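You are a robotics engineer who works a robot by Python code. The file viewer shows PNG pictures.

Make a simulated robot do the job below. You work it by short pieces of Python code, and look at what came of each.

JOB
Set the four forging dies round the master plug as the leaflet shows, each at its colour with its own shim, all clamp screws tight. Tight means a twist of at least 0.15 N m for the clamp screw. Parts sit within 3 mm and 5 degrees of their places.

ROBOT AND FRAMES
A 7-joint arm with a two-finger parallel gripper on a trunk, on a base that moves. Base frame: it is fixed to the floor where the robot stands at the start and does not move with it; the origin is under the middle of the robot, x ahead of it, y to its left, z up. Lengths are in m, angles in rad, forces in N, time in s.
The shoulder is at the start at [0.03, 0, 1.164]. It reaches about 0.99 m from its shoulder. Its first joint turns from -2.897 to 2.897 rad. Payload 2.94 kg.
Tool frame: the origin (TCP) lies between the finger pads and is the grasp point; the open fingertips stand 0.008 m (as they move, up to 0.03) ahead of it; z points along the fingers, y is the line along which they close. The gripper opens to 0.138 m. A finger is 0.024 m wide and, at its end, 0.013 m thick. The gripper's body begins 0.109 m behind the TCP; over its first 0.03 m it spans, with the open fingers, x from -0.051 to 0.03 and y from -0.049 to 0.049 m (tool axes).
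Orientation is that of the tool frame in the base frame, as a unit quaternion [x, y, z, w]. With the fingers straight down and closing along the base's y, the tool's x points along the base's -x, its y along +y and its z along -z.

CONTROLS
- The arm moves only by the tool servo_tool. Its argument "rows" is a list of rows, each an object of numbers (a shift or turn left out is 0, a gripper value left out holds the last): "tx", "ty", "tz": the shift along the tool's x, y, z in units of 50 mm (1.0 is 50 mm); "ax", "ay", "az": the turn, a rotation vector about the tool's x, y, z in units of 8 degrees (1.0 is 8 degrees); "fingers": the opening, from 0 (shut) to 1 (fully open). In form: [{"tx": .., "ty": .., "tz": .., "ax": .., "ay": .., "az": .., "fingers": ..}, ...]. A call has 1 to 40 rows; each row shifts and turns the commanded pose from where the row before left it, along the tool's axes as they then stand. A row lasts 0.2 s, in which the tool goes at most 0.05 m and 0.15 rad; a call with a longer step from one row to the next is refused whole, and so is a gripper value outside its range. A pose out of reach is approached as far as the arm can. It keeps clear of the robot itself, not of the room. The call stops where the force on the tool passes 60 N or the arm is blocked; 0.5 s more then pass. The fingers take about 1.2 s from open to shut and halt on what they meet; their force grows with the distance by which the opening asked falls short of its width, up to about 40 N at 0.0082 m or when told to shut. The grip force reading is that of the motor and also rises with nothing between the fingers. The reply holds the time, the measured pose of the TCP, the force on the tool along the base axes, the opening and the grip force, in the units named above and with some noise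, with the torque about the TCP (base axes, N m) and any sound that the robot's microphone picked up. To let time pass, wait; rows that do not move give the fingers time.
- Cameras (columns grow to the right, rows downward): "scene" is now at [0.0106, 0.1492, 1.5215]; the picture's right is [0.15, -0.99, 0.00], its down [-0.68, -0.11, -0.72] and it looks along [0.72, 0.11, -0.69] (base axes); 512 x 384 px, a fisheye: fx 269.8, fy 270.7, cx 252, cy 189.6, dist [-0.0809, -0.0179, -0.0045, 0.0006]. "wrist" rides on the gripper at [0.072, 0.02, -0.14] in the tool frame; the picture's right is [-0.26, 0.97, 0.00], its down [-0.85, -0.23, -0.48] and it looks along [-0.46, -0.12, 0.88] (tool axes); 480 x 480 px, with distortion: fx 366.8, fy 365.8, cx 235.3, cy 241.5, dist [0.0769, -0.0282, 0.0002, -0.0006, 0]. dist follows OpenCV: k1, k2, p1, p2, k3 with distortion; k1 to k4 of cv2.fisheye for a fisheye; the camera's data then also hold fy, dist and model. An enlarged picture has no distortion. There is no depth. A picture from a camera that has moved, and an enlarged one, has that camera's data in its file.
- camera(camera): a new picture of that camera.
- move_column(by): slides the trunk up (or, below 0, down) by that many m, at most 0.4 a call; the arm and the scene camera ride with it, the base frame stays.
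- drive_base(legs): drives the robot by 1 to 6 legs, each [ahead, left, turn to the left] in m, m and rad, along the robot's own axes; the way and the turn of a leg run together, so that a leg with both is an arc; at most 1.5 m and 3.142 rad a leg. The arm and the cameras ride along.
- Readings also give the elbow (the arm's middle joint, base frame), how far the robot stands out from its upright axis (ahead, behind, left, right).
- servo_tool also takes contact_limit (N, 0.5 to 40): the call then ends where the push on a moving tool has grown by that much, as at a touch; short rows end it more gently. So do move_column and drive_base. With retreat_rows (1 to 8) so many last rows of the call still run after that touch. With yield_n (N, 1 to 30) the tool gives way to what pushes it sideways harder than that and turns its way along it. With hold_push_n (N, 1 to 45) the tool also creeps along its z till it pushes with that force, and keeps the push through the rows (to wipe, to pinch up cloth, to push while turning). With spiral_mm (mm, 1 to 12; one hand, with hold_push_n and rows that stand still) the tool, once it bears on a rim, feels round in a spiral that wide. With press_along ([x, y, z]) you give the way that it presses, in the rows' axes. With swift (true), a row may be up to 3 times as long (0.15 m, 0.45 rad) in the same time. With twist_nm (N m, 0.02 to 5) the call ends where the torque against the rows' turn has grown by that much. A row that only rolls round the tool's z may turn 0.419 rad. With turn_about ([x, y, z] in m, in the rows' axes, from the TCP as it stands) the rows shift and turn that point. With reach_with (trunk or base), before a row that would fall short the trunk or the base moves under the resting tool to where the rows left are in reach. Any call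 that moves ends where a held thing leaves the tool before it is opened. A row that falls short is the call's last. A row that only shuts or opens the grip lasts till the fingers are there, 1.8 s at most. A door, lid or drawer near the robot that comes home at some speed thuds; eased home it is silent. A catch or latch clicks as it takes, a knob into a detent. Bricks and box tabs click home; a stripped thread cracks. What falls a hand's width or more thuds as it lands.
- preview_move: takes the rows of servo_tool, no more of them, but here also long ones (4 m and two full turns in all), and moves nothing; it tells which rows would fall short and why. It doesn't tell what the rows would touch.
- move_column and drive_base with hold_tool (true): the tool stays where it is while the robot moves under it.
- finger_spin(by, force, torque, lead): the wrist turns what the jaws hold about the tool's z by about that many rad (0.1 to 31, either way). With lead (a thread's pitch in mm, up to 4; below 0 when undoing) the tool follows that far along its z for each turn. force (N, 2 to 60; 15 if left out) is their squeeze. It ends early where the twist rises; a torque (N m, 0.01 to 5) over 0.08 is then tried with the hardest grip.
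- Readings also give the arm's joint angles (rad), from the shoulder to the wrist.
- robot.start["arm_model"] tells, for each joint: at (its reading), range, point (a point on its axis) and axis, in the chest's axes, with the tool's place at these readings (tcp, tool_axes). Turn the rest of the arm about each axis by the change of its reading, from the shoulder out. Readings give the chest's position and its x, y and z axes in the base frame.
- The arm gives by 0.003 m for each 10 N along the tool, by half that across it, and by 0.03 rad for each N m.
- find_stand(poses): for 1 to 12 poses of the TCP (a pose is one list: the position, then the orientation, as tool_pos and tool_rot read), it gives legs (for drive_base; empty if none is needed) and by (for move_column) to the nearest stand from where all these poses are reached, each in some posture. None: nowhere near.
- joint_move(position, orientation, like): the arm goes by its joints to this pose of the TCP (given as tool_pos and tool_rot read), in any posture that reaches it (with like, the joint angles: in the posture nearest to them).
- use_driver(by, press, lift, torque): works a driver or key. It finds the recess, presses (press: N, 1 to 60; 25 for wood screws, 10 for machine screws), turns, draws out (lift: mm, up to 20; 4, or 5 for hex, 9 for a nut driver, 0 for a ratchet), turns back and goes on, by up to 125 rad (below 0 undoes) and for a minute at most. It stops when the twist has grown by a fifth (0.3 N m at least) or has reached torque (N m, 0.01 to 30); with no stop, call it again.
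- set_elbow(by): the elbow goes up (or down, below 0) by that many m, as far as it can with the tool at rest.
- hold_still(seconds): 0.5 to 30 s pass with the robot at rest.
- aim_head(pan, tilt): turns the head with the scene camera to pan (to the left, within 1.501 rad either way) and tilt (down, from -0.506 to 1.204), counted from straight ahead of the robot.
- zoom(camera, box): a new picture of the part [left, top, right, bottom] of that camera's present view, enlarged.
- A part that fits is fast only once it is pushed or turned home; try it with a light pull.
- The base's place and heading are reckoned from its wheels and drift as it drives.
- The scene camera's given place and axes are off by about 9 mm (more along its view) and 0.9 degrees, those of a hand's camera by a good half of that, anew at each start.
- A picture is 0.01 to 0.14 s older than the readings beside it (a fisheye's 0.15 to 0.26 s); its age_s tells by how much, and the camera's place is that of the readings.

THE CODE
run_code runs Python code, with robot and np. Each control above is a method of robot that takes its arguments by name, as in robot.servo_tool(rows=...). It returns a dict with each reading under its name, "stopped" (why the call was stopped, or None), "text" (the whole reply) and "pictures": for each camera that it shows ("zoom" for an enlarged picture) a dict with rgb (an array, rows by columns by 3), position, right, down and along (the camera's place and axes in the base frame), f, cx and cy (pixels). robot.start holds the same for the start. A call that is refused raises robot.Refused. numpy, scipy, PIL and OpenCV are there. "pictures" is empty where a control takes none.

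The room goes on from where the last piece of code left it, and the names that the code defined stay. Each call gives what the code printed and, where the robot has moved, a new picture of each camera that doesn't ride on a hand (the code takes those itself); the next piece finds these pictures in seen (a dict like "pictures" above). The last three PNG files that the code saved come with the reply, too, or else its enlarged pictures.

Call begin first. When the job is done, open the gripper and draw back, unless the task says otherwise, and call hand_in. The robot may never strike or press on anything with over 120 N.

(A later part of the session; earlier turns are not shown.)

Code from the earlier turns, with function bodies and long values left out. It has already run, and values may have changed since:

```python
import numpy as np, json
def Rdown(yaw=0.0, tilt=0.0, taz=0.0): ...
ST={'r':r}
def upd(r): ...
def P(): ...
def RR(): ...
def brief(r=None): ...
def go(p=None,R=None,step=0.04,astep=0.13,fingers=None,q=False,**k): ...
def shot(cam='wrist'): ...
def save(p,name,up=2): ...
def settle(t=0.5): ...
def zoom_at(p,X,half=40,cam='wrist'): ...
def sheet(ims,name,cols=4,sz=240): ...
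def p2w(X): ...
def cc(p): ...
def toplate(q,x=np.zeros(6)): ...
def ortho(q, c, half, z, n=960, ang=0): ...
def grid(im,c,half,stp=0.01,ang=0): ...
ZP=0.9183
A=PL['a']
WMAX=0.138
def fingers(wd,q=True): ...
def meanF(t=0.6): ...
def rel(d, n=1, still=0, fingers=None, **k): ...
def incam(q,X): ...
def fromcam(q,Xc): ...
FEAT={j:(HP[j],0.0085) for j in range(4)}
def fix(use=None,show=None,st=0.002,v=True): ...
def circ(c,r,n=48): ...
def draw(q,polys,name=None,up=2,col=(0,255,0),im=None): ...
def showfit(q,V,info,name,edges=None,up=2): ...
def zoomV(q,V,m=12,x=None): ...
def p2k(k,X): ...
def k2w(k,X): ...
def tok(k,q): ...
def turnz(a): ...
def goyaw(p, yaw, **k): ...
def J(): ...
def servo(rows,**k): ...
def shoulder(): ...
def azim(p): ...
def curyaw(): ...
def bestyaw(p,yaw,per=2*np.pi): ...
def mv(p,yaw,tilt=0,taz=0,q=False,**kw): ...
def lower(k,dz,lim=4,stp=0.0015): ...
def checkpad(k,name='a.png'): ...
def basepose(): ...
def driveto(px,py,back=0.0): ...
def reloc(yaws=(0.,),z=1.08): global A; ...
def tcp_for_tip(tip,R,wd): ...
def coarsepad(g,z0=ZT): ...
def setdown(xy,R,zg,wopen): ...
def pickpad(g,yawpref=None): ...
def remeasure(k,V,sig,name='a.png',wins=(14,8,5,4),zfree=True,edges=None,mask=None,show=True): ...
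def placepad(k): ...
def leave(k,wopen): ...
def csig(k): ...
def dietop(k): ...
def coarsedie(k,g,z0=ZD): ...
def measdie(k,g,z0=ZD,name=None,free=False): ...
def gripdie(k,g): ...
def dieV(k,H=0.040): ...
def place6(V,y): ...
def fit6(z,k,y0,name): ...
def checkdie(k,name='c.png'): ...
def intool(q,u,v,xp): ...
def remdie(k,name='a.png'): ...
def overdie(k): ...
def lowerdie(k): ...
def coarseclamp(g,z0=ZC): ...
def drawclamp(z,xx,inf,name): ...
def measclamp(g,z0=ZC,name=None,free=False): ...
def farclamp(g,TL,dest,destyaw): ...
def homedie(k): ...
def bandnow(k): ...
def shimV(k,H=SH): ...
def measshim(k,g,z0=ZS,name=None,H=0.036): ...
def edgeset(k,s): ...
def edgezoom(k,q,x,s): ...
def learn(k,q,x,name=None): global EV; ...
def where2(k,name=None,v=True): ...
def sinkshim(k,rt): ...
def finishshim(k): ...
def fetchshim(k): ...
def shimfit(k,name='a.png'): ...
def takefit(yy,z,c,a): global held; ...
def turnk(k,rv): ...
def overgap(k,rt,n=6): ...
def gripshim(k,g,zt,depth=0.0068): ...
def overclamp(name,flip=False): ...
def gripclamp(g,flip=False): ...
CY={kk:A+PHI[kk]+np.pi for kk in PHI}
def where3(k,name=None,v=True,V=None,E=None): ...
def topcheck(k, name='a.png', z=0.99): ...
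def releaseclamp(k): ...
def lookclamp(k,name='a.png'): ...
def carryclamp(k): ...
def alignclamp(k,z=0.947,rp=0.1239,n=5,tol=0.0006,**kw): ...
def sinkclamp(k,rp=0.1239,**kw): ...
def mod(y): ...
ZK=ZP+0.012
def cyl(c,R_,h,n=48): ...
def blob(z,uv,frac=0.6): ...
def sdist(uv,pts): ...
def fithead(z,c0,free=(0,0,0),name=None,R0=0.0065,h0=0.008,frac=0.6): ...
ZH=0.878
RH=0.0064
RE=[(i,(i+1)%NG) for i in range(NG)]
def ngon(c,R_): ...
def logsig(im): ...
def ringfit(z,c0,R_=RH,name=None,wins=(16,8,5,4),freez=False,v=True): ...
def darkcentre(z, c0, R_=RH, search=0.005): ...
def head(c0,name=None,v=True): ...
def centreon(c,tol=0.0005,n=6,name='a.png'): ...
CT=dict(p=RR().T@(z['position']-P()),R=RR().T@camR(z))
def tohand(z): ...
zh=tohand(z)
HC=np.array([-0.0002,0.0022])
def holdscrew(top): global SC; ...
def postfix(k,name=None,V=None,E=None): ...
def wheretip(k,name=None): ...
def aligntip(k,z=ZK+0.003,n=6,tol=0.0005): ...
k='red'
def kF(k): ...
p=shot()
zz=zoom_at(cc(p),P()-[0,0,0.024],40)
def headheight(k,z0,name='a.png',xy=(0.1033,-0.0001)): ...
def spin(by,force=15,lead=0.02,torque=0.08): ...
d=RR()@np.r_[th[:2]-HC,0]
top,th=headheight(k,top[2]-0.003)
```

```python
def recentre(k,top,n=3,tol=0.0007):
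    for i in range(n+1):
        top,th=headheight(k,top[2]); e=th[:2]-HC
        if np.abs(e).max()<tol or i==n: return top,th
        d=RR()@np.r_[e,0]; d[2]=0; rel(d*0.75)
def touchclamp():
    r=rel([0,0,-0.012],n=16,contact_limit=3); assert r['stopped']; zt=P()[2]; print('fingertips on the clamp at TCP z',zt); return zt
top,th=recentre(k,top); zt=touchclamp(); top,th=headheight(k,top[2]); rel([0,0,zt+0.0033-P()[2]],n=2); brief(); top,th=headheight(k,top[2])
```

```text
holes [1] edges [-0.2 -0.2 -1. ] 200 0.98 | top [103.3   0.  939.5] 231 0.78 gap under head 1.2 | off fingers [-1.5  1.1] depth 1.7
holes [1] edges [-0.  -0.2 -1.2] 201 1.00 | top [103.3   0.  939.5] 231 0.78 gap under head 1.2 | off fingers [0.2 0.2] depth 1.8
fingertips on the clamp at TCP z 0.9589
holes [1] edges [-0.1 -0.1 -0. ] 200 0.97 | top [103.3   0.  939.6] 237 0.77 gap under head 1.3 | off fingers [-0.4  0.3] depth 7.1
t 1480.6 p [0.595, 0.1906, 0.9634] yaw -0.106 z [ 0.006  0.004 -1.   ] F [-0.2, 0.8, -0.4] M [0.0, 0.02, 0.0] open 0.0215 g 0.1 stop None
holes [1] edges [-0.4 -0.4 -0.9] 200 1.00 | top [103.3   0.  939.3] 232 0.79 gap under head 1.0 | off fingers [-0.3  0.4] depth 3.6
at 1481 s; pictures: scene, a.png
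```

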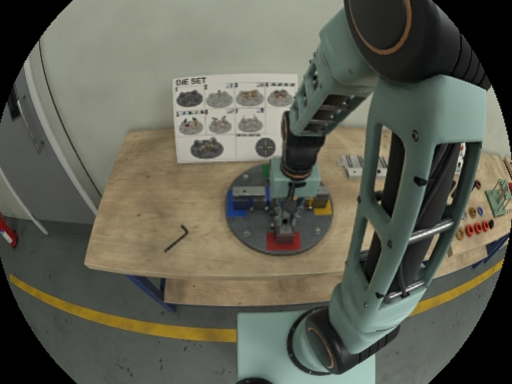

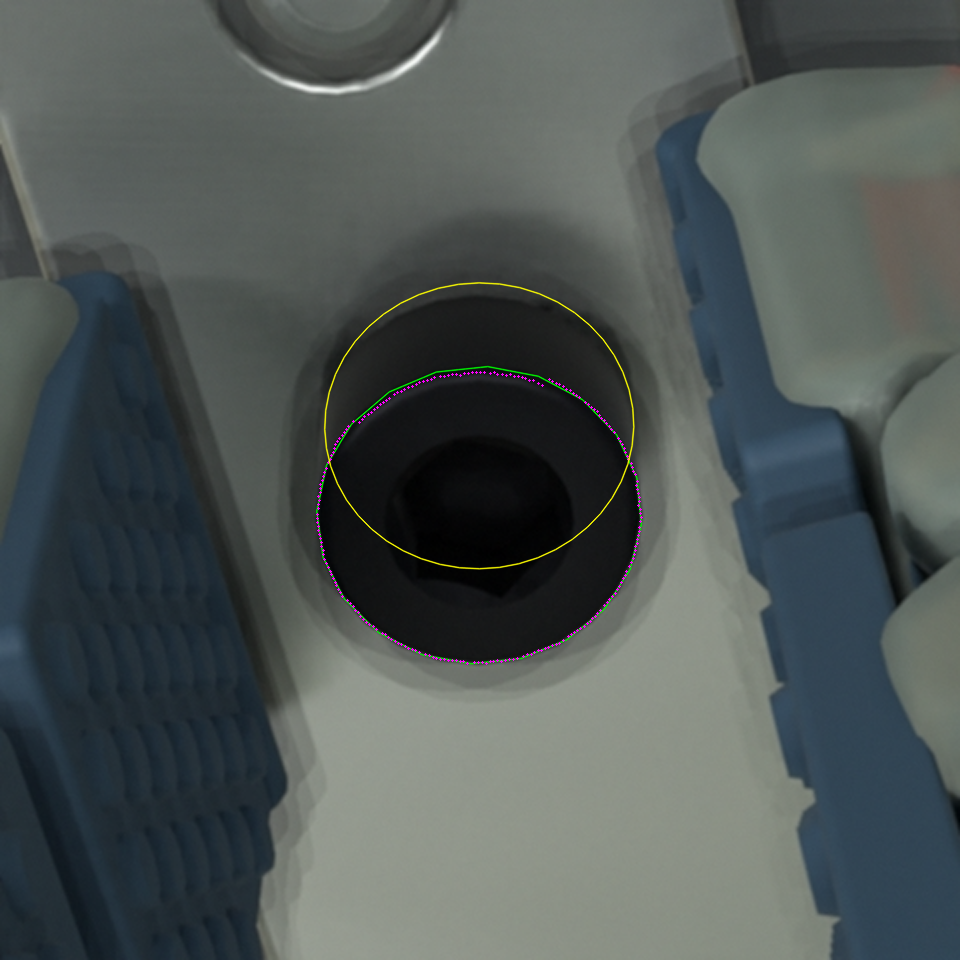

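```python
def meanM(n=4):
    return np.mean([settle()['moment'] for i in range(n)],0)
def rollto(yaw,step=0.25,**kw):
    a=curyaw()-yaw; n=max(1,int(np.ceil(abs(a)/step)))
    return servo([dict(az=float(np.degrees(a/n)/8))]*n,**kw)
def stroke(k,Y,lim=0.25,half=0.5,step=0.06):
    fingers(0.021); rollto(Y+half,twist_nm=0.12)
    if ST['r']['stopped']: brief(); raise RuntimeError('met something')
    fingers(0.0); m0=meanM(2); F0=meanF(); y0=curyaw()
    r=rollto(Y-half,step=step,twist_nm=lim); st=r['stopped']; m1=np.array(r['moment']); m2=meanM(2)
    print('rolled %.2f'%(y0-curyaw()),'Mz %.2f -> %.2f, held %.2f'%(m0[2],m1[2],m2[2]),'F',F0.round(1),meanF().round(1),'open',r['opening'],'z %.4f'%P()[2],st, [l for l in r['text'].split('\n') if 'sound' in l])
    return st,m2[2]
Y=curyaw(); rel([0,0,zt+0.001-P()[2]],n=3,contact_limit=3); brief()
for i in range(4):
    st,m=stroke(k,Y)
    if st or m>0.08: break
```

```text
t 1482.7 p [0.5958, 0.19, 0.9602] yaw -0.106 z [ 0.006  0.004 -1.   ] F [-0.1, 0.0, -0.2] M [0.0, 0.01, -0.02] open 0.0215 g 0.0 stop stopped in row 3: the force on the tool changed by as much as was asked; the commanded pose now lies on the row's line, as far along as the tool got
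rolled 1.01 Mz 0.01 -> 0.15, held 0.12 F [-0.8  0.6  1.1] [ 0.6  2.8 -0.1] open 0.0131 z 0.9587 None []
at 1492 s; pictures: scene
```

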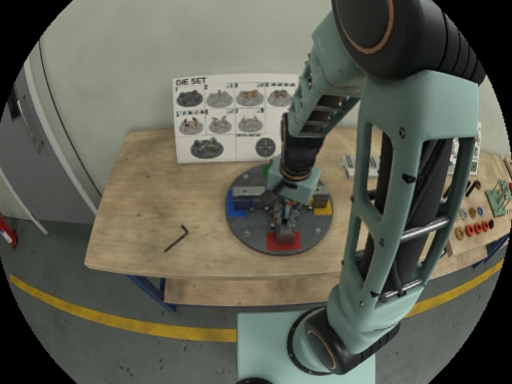

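```python
z=zoom_at(cc(shot()),P()-[0,0,0.026],70); save(z,'b.png')
rel([0,0,0.0]); fingers(0.021); rel([0,0,0.002],n=2); rollto(Y); top,th=recentre(k,top); brief()
```

```text
holes [1] edges [-0.3 -0.4 -1.3] 200 1.00 | top [103.3   0.  939.2] 234 0.77 gap under head 0.9 | off fingers [-0.3  0.5] depth 5.3
t 1494.6 p [0.5944, 0.1907, 0.961] yaw -0.110 z [ 0.002 -0.    -1.   ] F [0.1, -0.9, 0.3] M [-0.01, 0.02, 0.01] open 0.0209 g 0.1 stop None
at 1495 s; pictures: scene, b.png, a.png
```

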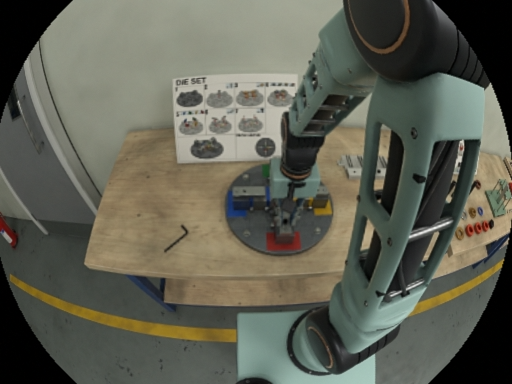

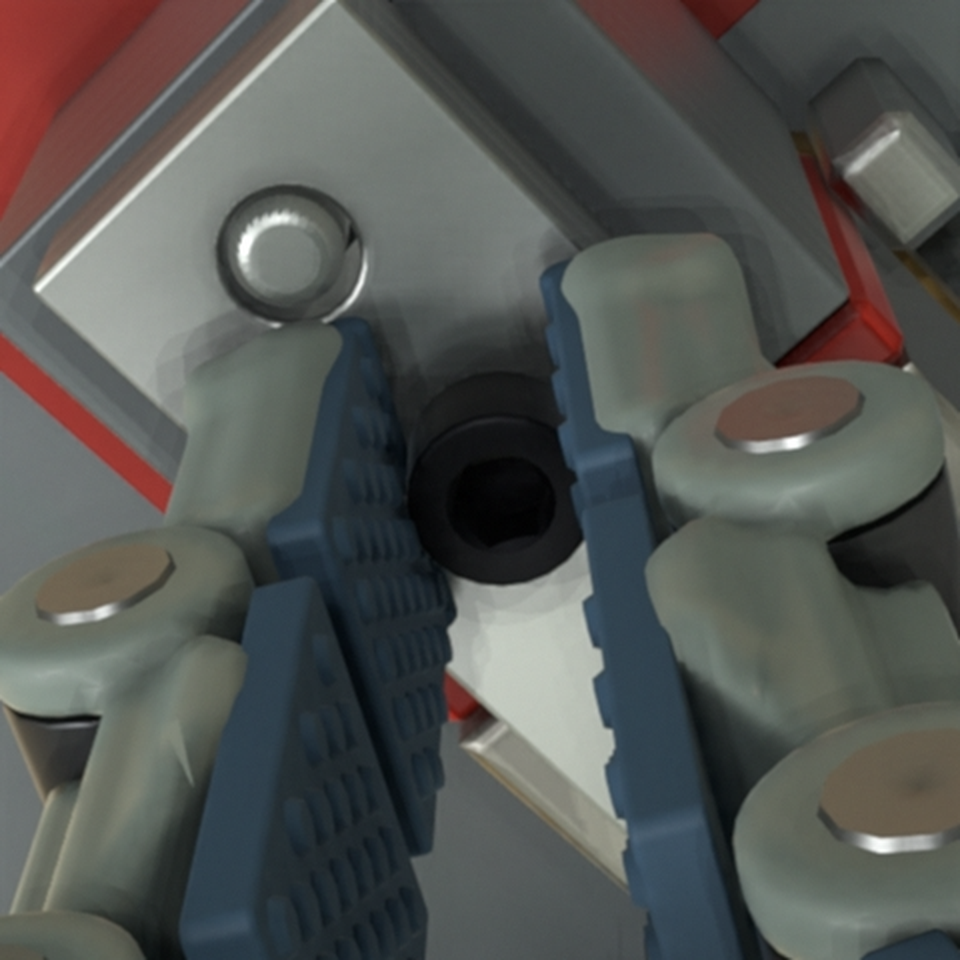

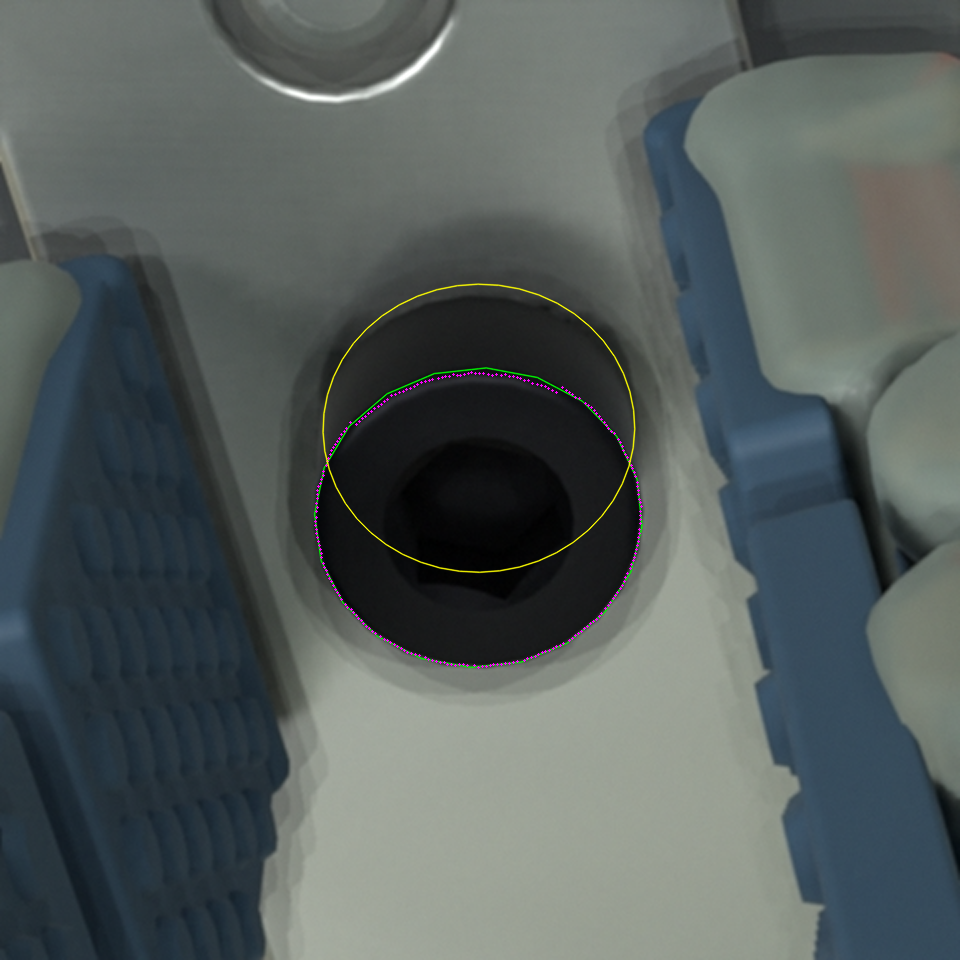

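```python
def stroke2(k,Y,target=0.3,half=0.45,step=0.05):
    fingers(0.021); rollto(Y+half,twist_nm=0.12)
    if ST['r']['stopped']: brief(); raise RuntimeError('met something')
    fingers(0.0); m0=meanM(3); y0=curyaw(); log=[]; print('start Mz %.2f'%m0[2],'F',meanF().round(1),'z %.4f'%P()[2],'open',ST['r']['opening'])
    while curyaw()>Y-half+step/2:
        r=servo([dict(az=float(np.degrees(step)/8))],twist_nm=0.3); m=np.mean([r['moment'][2],meanM(2)[2],],0); log.append((round(y0-curyaw(),2),round(float(m),2)))
        s=[l for l in r['text'].split('\n') if 'sound' in l or 'hear' in l]
        if s: print(s)
        if m>target or r['stopped']: break
    m=meanM(4)[2]; print(log,'held %.2f'%m,'F',meanF().round(1),'z %.4f'%P()[2]); return m,y0-curyaw()
m,a=stroke2(k,Y)
z=zoom_at(cc(shot()),P()-[0,0,0.026],70); save(z,'b.png')
```

```text
start Mz -0.00 F [-0.5 -0.7 -0.2] z 0.9609 open 0.0133
[(np.float64(0.05), -0.01), (np.float64(0.1), 0.01), (np.float64(0.15), -0.01), (np.float64(0.2), 0.01), (np.float64(0.25), 0.0), (np.float64(0.3), 0.01), (np.float64(0.35), 0.0), (np.float64(0.4), 0.02), (np.float64(0.45), 0.0), (np.float64(0.5), 0.01), (np.float64(0.55), 0.03), (np.float64(0.6), 0.03), (np.float64(0.65), -0.01), (np.float64(0.7), 0.01), (np.float64(0.75), 0.02), (np.float64(0.8), -0.01), (np.float64(0.85), 0.01), (np.float64(0.9), 0.01)] held 0.00 F [-0.1 -0.  -0.1] z 0.9595
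at 1529 s; pictures: scene, b.png
```

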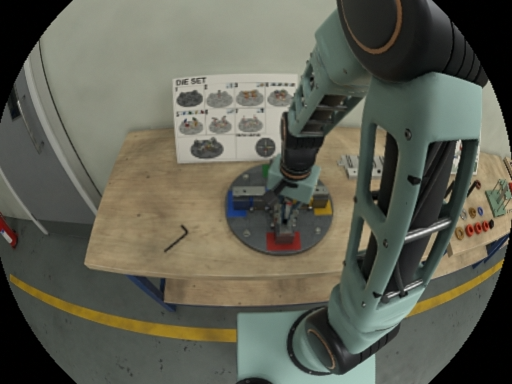

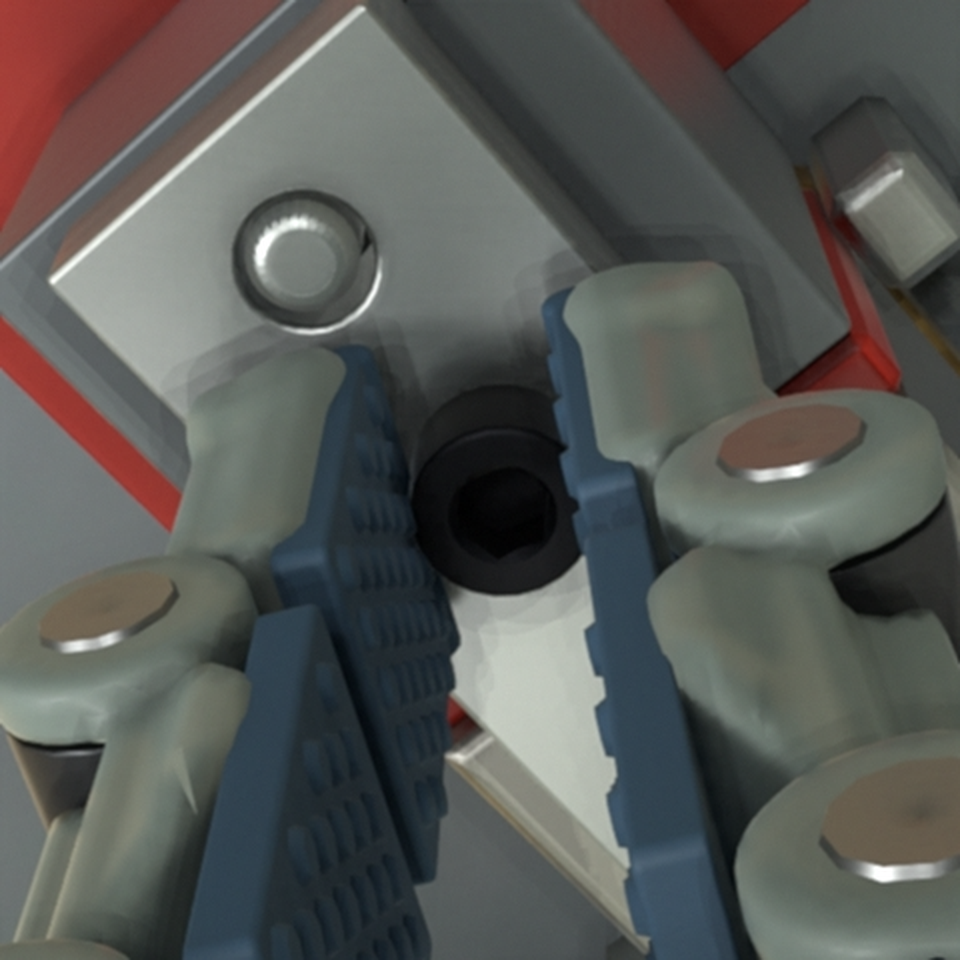

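```python
def stroke(k,Y,zs,lim=0.12,half=0.45,step=0.06):
    fingers(0.021); rollto(Y+half,twist_nm=0.12)
    if ST['r']['stopped']: brief(); raise RuntimeError('met something')
    if abs(P()[2]-zs)>0.0007: rel([0,0,zs-P()[2]])
    fingers(0.0); m0=meanM(1); y0=curyaw(); z0=P()[2]
    r=rollto(Y-half,step=step,twist_nm=lim); st=r['stopped']; m1=np.array(r['moment']); m2=meanM(2)
    print('rolled %.2f'%(y0-curyaw()),'Mz %.2f -> %.2f, held %.2f'%(m0[2],m1[2],m2[2]),'F',meanF().round(1),'open',r['opening'],'z %.4f %.4f'%(z0,P()[2]),st, [l for l in r['text'].split('\n') if 'sound' in l])
    return st,m2[2]
for i in range(7):
    st,m=stroke(k,Y,0.9612)
    if st or m>0.08: break
z=zoom_at(cc(shot()),P()-[0,0,0.026],70); save(z,'b.png')
```

```text
rolled 0.90 Mz 0.03 -> 0.01, held -0.02 F [2.1 2.2 0.4] open 0.0114 z 0.9618 0.9620 None []
rolled 0.89 Mz 0.02 -> 0.00, held 0.02 F [-2.3  1.1 -0.1] open 0.0117 z 0.9610 0.9618 None []
rolled 0.91 Mz -0.02 -> 0.03, held 0.01 F [ 0.1 -0.2 -0.2] open 0.0118 z 0.9618 0.9611 None []
rolled 0.90 Mz -0.02 -> -0.01, held 0.00 F [-0.4  0.2 -3.2] open 0.0117 z 0.9614 0.9599 None []
rolled 0.89 Mz 0.01 -> 0.03, held 0.00 F [-0.8  2.3  2.5] open 0.0117 z 0.9604 0.9598 None []
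rolled 0.91 Mz 0.03 -> 0.07, held 0.04 F [ 0.2  3.3 -0.2] open 0.0116 z 0.9607 0.9616 None []
rolled 0.55 Mz 0.04 -> 0.09, held 0.07 F [-0.3 -0.1  0.4] open 0.0121 z 0.9607 0.9601 stopped in row 11: the torque grew by the amount asked; the commanded pose is now the measured one []
at 1592 s; pictures: scene, b.png
```

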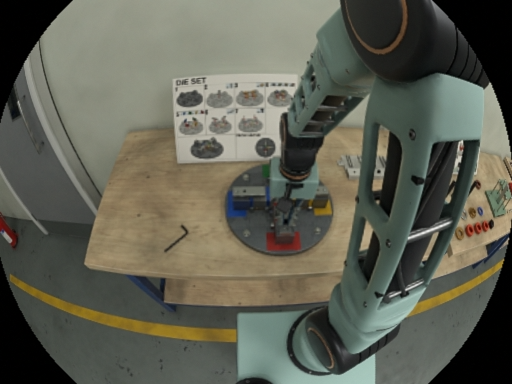

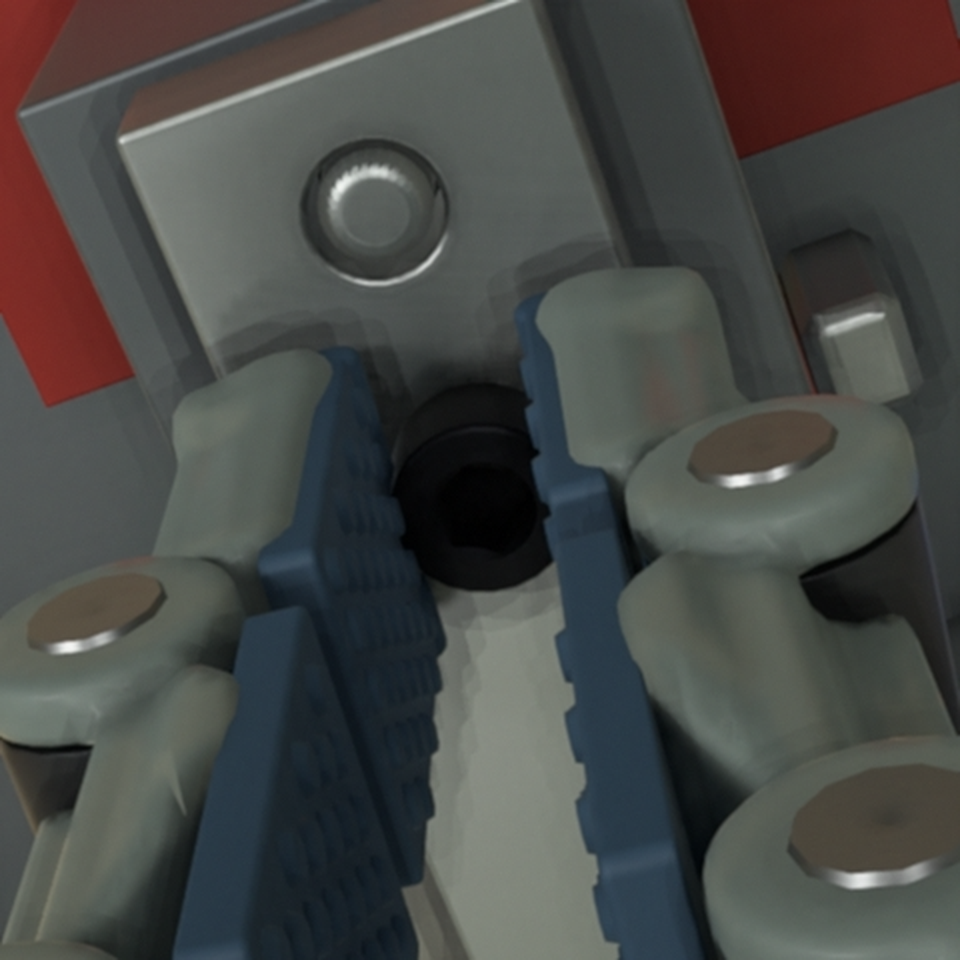

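```python
def tighten(k,Y,zs,target=0.3,half=0.45,step=0.04):
    fingers(0.021); rollto(Y+half,twist_nm=0.12)
    if ST['r']['stopped']: brief(); raise RuntimeError('met something')
    if abs(P()[2]-zs)>0.0007: rel([0,0,zs-P()[2]])
    fingers(0.0); m0=meanM(3); y0=curyaw(); log=[]; print('start Mz %.2f'%m0[2],'F',meanF().round(1),'z %.4f'%P()[2],'open',ST['r']['opening'])
    za=zoom_at(cc(shot()),P()-[0,0,0.022],40)
    while curyaw()>Y-half+step/2:
        r=servo([dict(az=float(np.degrees(step)/8))],twist_nm=0.4); m=(r['moment'][2]+2*meanM(2)[2])/3; log.append('%.2f:%.2f'%(y0-curyaw(),m))
        s=[l for l in r['text'].split('\n') if 'sound' in l or 'hear' in l]
        if s: print(s)
        if m>target or r['stopped']: break
    m=meanM(5)[2]; print(' '.join(log),'| held %.2f'%m,'F',meanF().round(1),'z %.4f'%P()[2],'open',ST['r']['opening'])
    zb=zoom_at(cc(shot()),P()-[0,0,0.022],40); gm=lambda z:(255*(z['rgb']/255.)**0.55).astype(np.uint8); sheet([gm(za),gm(zb)],'b.png',2,480)
    return m,y0-curyaw()
m,a=tighten(k,Y,0.9612)
```

```text
start Mz 0.00 F [-0.2  0.2  0. ] z 0.9611 open 0.0133
0.04:0.03 0.07:0.05 0.12:0.01 0.16:-0.01 0.20:-0.01 0.24:-0.02 0.28:-0.03 0.32:-0.03 0.36:0.04 0.40:0.07 0.44:0.10 0.48:0.09 0.52:0.08 0.56:0.09 0.60:0.11 0.64:0.10 0.68:0.13 0.72:0.10 0.76:0.12 0.79:0.11 0.83:0.12 0.88:0.12 0.92:0.11 | held 0.04 F [-0.1  0.1  0.5] z 0.9609 open 0.0115
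at 1634 s; pictures: scene, b.png
```

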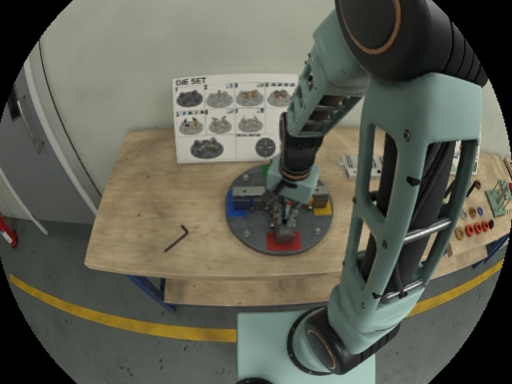

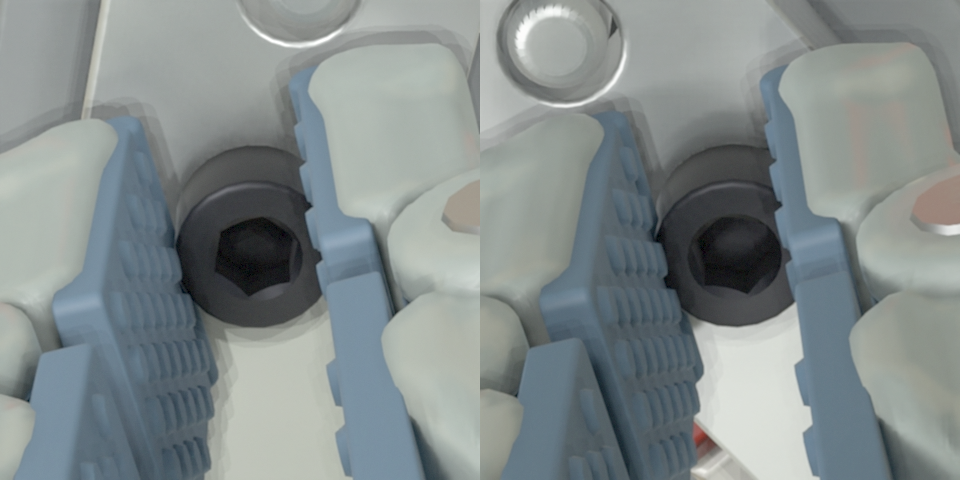

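```python
def tighten2(k,zs,back=np.pi/3,target=0.3,step=0.075,ymin=None):
    yend=curyaw(); fingers(0.021); rollto(yend+back,twist_nm=0.12)
    if ST['r']['stopped']: brief(); raise RuntimeError('met something')
    if abs(P()[2]-zs)>0.0007: rel([0,0,zs-P()[2]])
    fingers(0.0); m0=meanM(2); y0=curyaw(); log=[]; print('start Mz %.2f'%m0[2],'F',meanF().round(1),'z %.4f'%P()[2],'open',ST['r']['opening'])
    za=zoom_at(cc(shot()),P()-[0,0,0.022],40); ymin=yend if ymin is None else ymin
    while curyaw()>ymin+0.01:
        st=min(step,curyaw()-ymin); r=servo([dict(az=float(np.degrees(st)/8))],twist_nm=0.4); m=r['moment'][2]; log.append('%.2f:%.2f(%.1f)'%(y0-curyaw(),m,r['opening']*1000))
        s=[l for l in r['text'].split('\n') if 'sound' in l or 'hear' in l]
        if s: print(s)
        if m>target or r['stopped']: break
    hh=[settle()['moment'][2] for i in range(5)]; print(' '.join(log),'| held',hh,'F',meanF().round(1),'z %.4f'%P()[2],'open',ST['r']['opening'])
    zb=zoom_at(cc(shot()),P()-[0,0,0.022],40); gm=lambda z:(255*(z['rgb']/255.)**0.55).astype(np.uint8); sheet([gm(za),gm(zb)],'b.png',2,480)
    return m,y0-curyaw()
m,a=tighten2(k,0.9612)
```

```text
start Mz 0.05 F [ 1.2 -2.8 -0. ] z 0.9603 open 0.0115
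0.07:0.21(11.5) 0.14:0.18(11.5) 0.22:0.23(11.5) 0.29:0.23(12.2) 0.37:0.23(12.2) 0.45:0.28(12.2) 0.52:0.34(12.1) | held [0.1, 0.1, 0.1, 0.12, 0.05] F [-0.   0.  -0.2] z 0.9603 open 0.0121
at 1645 s; pictures: scene, b.png
```

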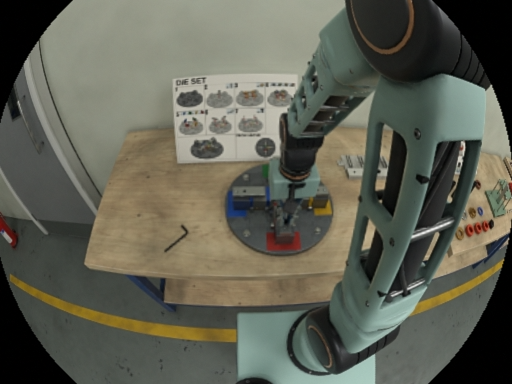

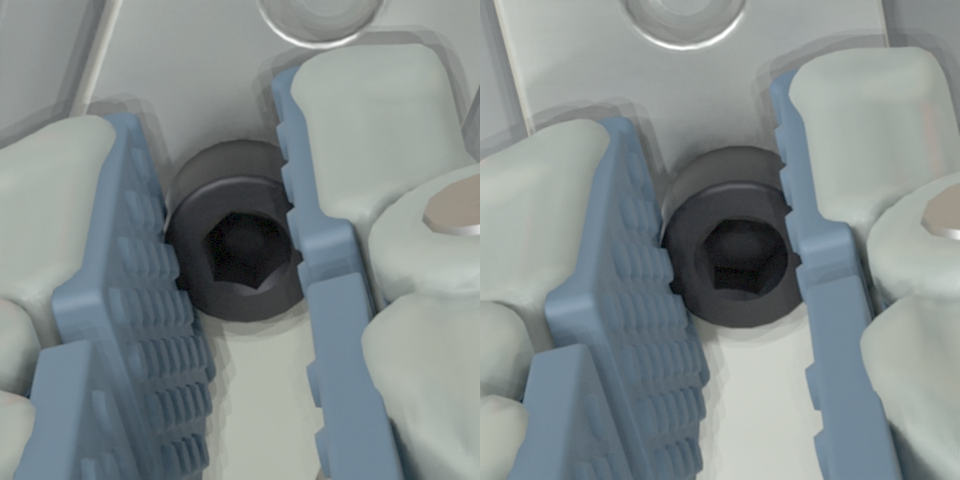

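```python
print(curyaw()-Y)
m,a=tighten2(k,0.9612,back=0.62,target=0.42,step=0.06,ymin=Y-0.45)
```

```text
0.05997874131903623
start Mz 0.01 F [ 0.5 -2.4 -0. ] z 0.9611 open 0.0129
0.05:0.09(12.9) 0.12:0.07(12.9) 0.18:0.06(13.1) 0.24:-0.02(13.1) 0.30:-0.05(12.5) 0.36:-0.08(11.8) 0.43:-0.09(11.8) 0.47:0.08(11.5) 0.53:0.24(11.5) 0.59:0.25(11.9) 0.65:0.35(11.9) 0.71:0.28(12.5) 0.77:0.31(12.5) 0.83:0.32(12.9) 0.89:0.27(12.9) 0.95:0.26(12.9) 1.01:0.23(13.3) 1.07:0.18(13.3) 1.13:0.15(13.3) | held [0.12, 0.1, 0.14, 0.09, 0.11] F [0.5 2.7 2.3] z 0.9621 open 0.0133
at 1662 s; pictures: scene, b.png
```

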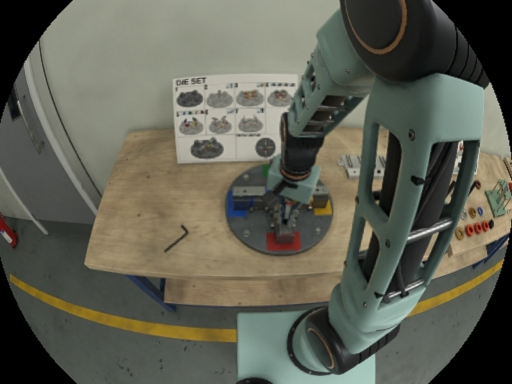

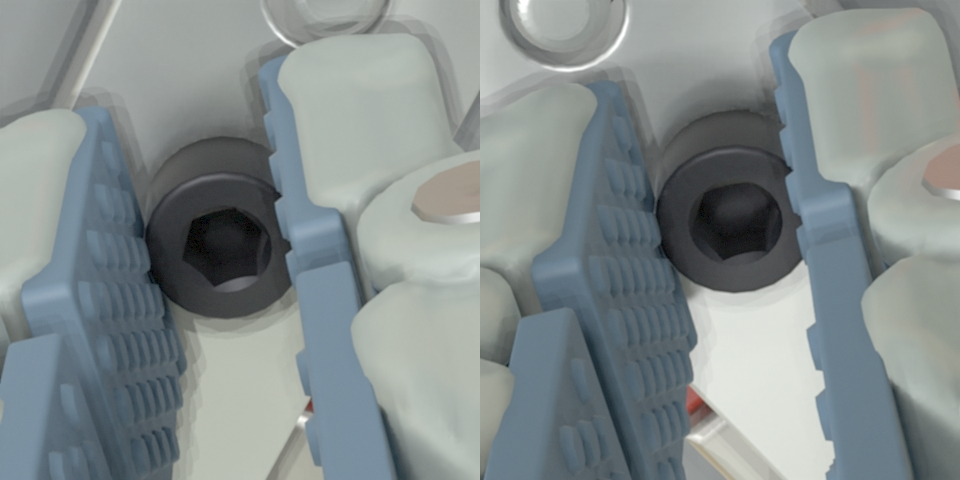

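```python
fingers(0.021); rollto(Y); top,th=headheight(k,0.9383); brief()
go(P()+[0,0,0.03],Rdown(Y),step=0.008,q=True); fingers(0.06); mv([P()[0],P()[1],1.02],Y,q=True); settle()
q,x,u=fix(use=[1,2,3]); q=tok(k,q); z=tok(k,zoomV(q,np.array([[0.03,-0.03,ZP],[0.14,-0.03,ZP],[0.03,0.03,ZP],[0.14,0.03,ZP]]),4,x))
save(grid(ortho(z,(0.09,0),0.055,ZK,1000),(0.09,0),0.055,0.005),'b.png',1)
```

```text
holes [1] edges [-0.5 -0.2  0.6] 200 0.98 | top [103.3   0.  937.9] 231 0.78 gap under head -0.4 | off fingers [-0.8 -0. ] depth 3.5
t 1664.0 p [0.5933, 0.1905, 0.9611] yaw -0.106 z [ 0.01  -0.005 -1.   ] F [0.3, 0.3, -0.7] M [-0.03, -0.02, -0.01] open 0.0208 g 0.0 stop None
fix [2] [ 0.5  0.1  0.6  0.  -0.3  0.1] res 0.0
at 1667 s; pictures: scene, a.png, b.png
```

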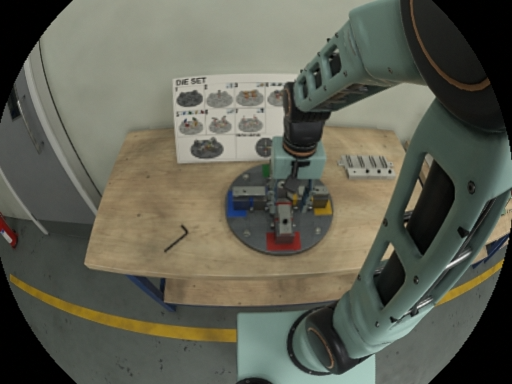

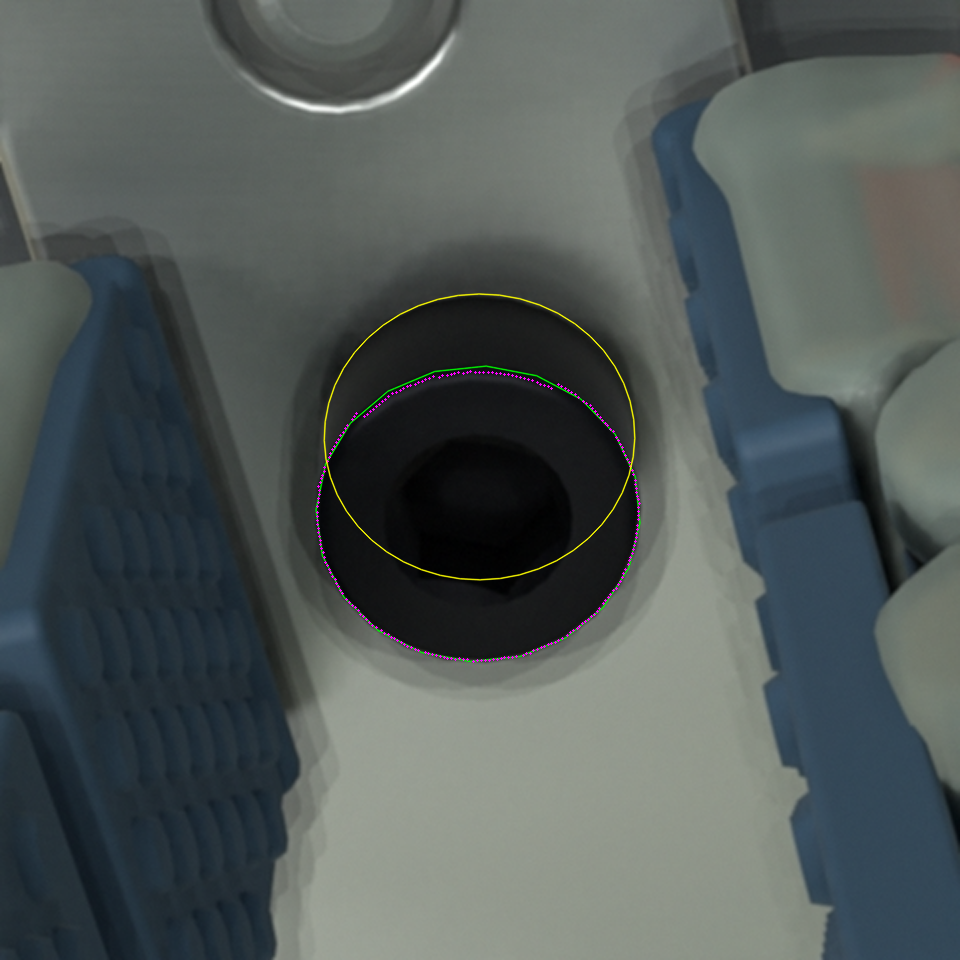

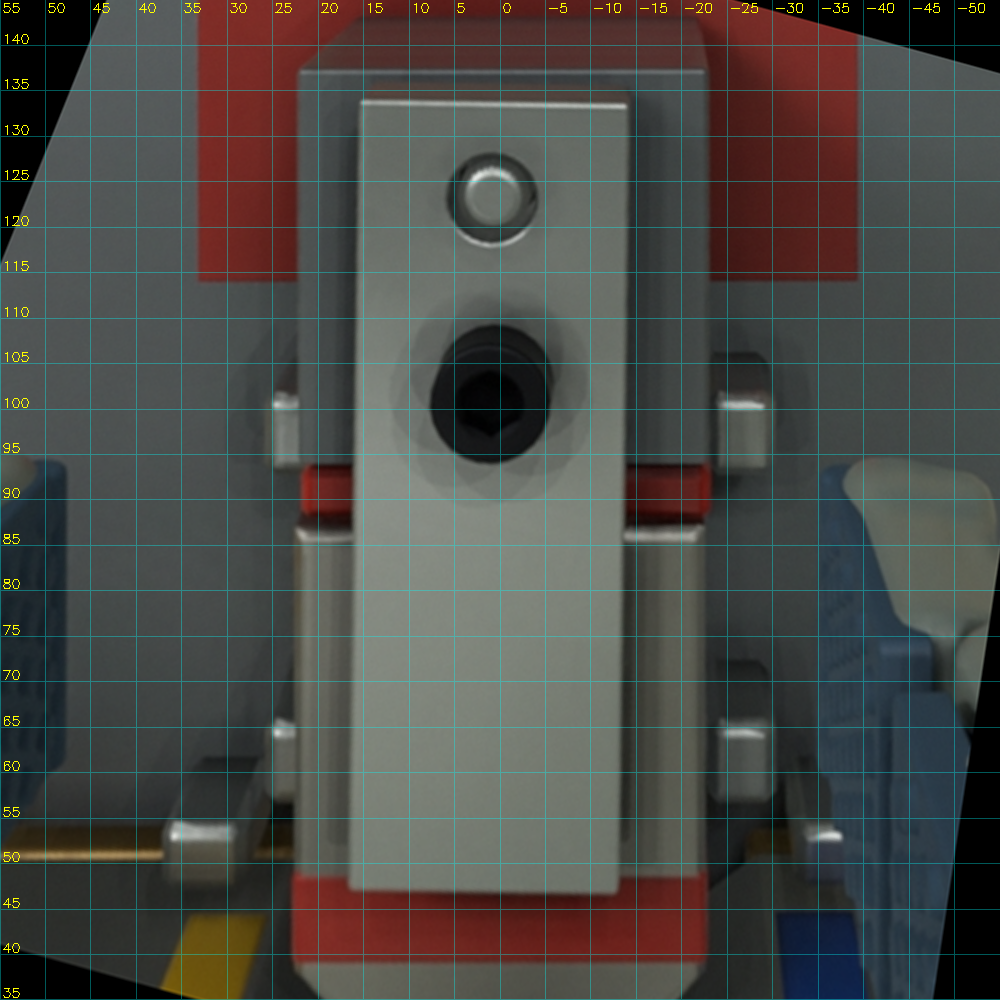

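```python
FEAT.pop(0,None)
def headh(c0,name=None):
    settle(); q=cc(shot()); z=cc(zoom_at(q,c0-np.array([0,0,0.003]),40)); c1=darkcentre(z,np.array(c0,float)); yy,inf=ringfit(z,c1,name=name,wins=(8,5,4),v=False)
    th=fromcam(zh,incam(z,yy)); print('head',(yy*1000).round(1),inf['n'],inf['inl'],'off fingers',((th[:2]-HC)*1000).round(1),'depth %.1f'%((0.0284-th[2])*1000)); return yy,z,th
def fetchscrew(py):
    c=p2w([0.1228,py+0.001,ZH])
    mv([P()[0],P()[1],1.04],curyaw(),q=True); mv([c[0],c[1],1.03],A,fingers=0.026/WMAX,q=True); mv([c[0],c[1],0.915],A,step=0.02,q=True)
    c,z,th=headh(c); d=RR()@np.r_[th[:2]-HC,0]; d[2]=0.908-P()[2]; rel(d,n=2,contact_limit=4); assert not ST['r']['stopped']
    settle(); r=rel([0,0,-0.013],n=18,contact_limit=3); assert r['stopped']; zt=P()[2]; print('rack touch',zt); assert zt<0.903
    rel([0,0,0.0016])
    for i in range(6):
        c,z,th=headh(c,'a.png'); e=th[:2]-HC
        if np.abs(e).max()<0.0006: break
        d=RR()@np.r_[e,0]; d[2]=0; rel(d*0.75)
    fingers(0.017); fingers(0.0,q=False); c,z,th=headh(c); f0=meanF()
    r=rel([0,0,0.014],n=10,contact_limit=6); print(meanF()-f0); assert not r['stopped']
    r=rel([0,0,0.02],n=8,contact_limit=6); assert not r['stopped']; brief()
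    settle(); q=tohand(cc(shot())); zz=tohand(cc(zoom_at(q,th+[0,0,0.006],40))); c1=darkcentre(zz,th,search=0.002); yy,inf=ringfit(zz,c1,wins=(8,5,4))
    im=showfit(zz,ngon(yy,RH),inf,None,edges=RE); draw(zz,[circ(yy+[0,0,0.008+0.0146],0.004)],'b.png',im=im,col=(255,255,0))
    global SC
    SC=dict(top=incam(zz,yy),tip=incam(zz,yy+[0,0,0.026])); return yy
yy=fetchscrew(-0.326)
```

```text
head [ 788.3 -154.4  878. ] 222 1.0 off fingers [ 1.1 -0.1] depth -11.1
rack touch 0.899
head [ 787.8 -155.5  878. ] 232 0.88 off fingers [-0.   0.3] depth 3.7
t 1680.2 p [0.7859, -0.1549, 0.9011] yaw -0.098 z [ 0.006 -0.004 -1.   ] F [0.5, 0.9, -0.6] M [0.01, -0.05, 0.01] open 0.0116 g 39.5 stop None
head [ 787.5 -154.5  878. ] 179 0.79 off fingers [-0.3 -0.3] depth 3.1
[-0.09 -0.3  -0.37]
t 1686.2 p [0.7875, -0.1549, 0.9343] yaw -0.098 z [ 0.004 -0.004 -1.   ] F [0.2, -0.4, 0.4] M [0.01, 0.02, -0.02] open 0.0116 g 39.6 stop None
ring [-0.46  1.91 25.35] 174 0.69
at 1687 s; pictures: scene, a.png, b.png
```

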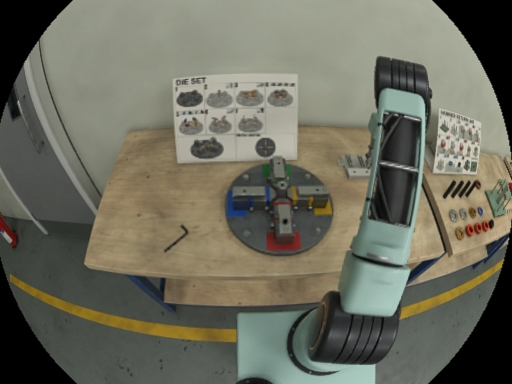

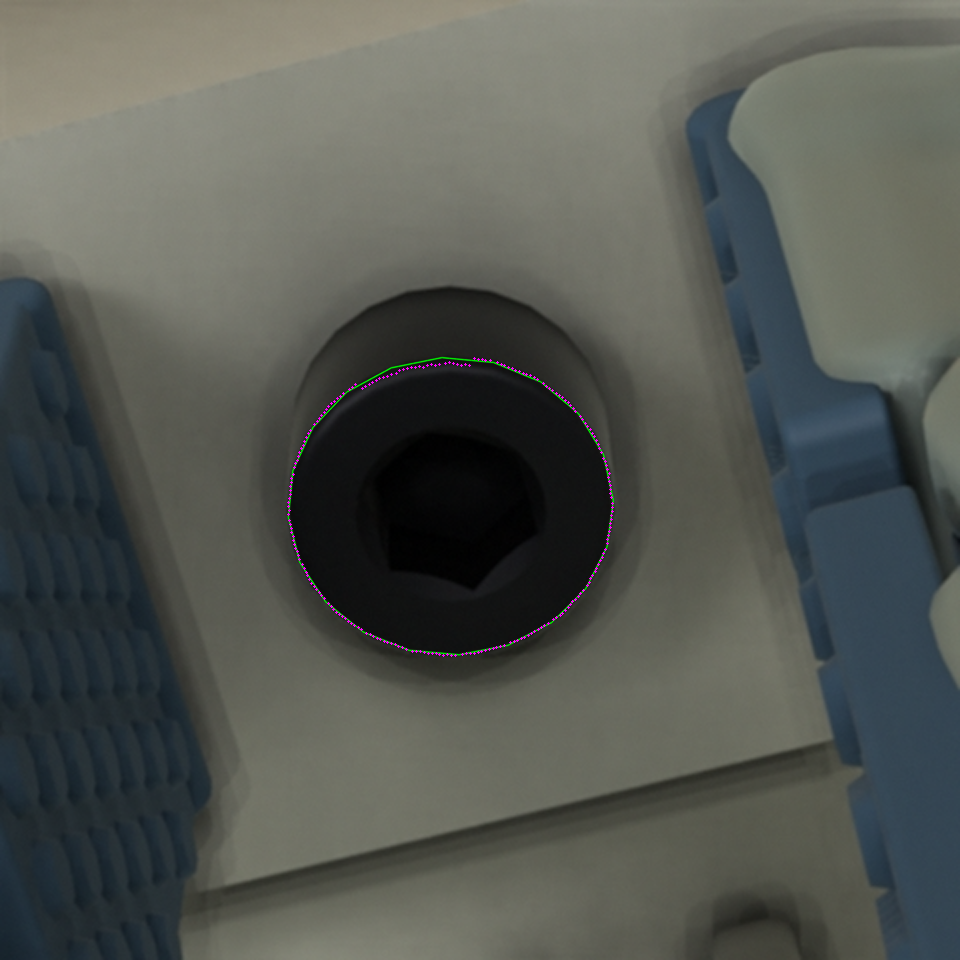

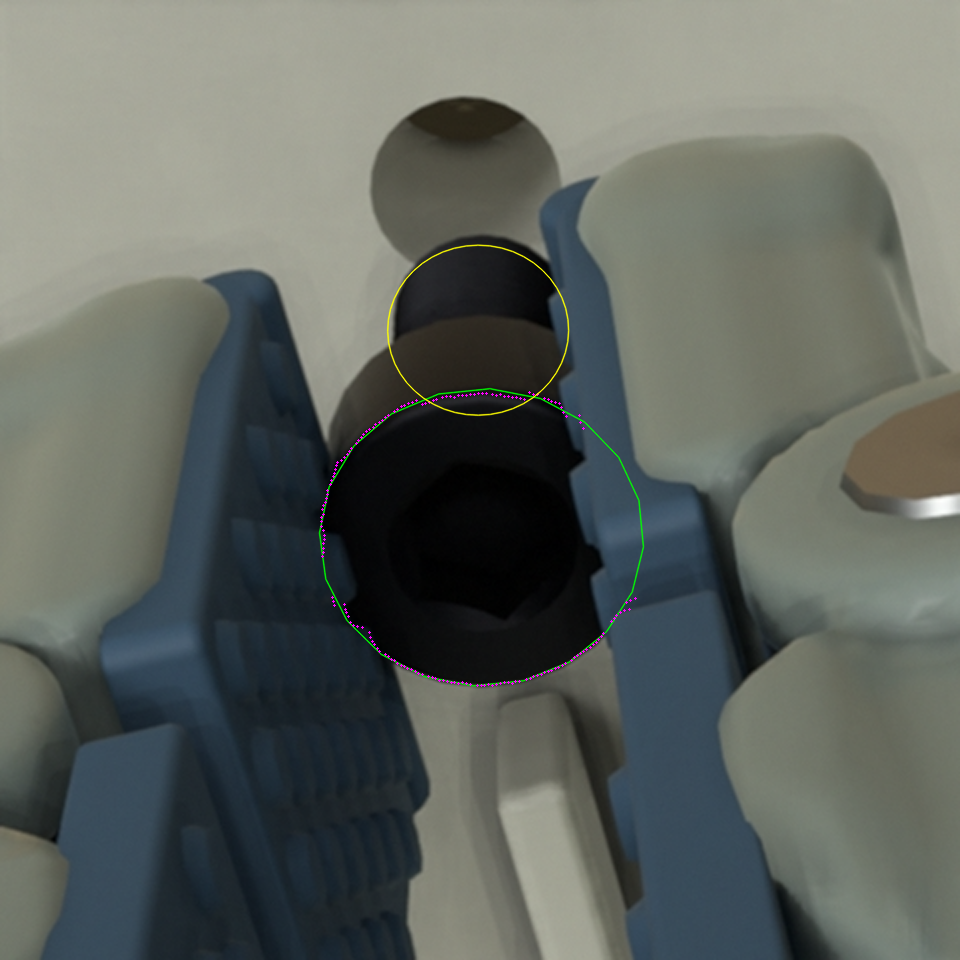

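```python
def rehold(yy,zt=0.0228):
    global SC
    o=CT['p']; top=o+(yy-o)*(zt-o[2])/(yy[2]-o[2]); print('top in hand',(top*1000).round(2)); SC=dict(top=incam(zh,top),tip=incam(zh,top+[0,0,0.026]))
rehold(yy)
HT=dict(red=(0.1033,0.0),blue=(0.1030,0.0001),yellow=(0.1029,-0.0002),green=(0.1036,0.0))
def carryscrew(k):
    mv([P()[0],P()[1],1.04],curyaw(),q=True); mv(k2w(k,[0.1035,0,1.04]),CY[k],q=True); mv(k2w(k,[0.1035,0,0.994]),CY[k],step=0.015)
k='blue'; carryscrew(k); print(aligntip(k,z=ZK+0.004))
```

```text
top in hand [ 0.64  2.19 22.8 ]
t 1692.0 p [0.7095, 0.2835, 0.9944] yaw -1.674 z [-0.003  0.    -1.   ] F [0.6, 0.9, -0.1] M [0.04, 0.0, 0.0] open 0.0116 g 40.0 stop None
   J [-0.833, 0.476, -0.595, 1.916, 0.349, 0.855, 1.614] elbow [0.4262, 0.2914, 1.4687]
holes [2, 3] edges [-0.6 -0.4  0.7] 200 1.00 tip [103.7   0.2 946.9]
holes [2, 3] edges [-0.6 -0.4  0.6] 201 1.00 tip [103.   -0.  935.1]
True
at 1694 s; pictures: scene, a.png
```

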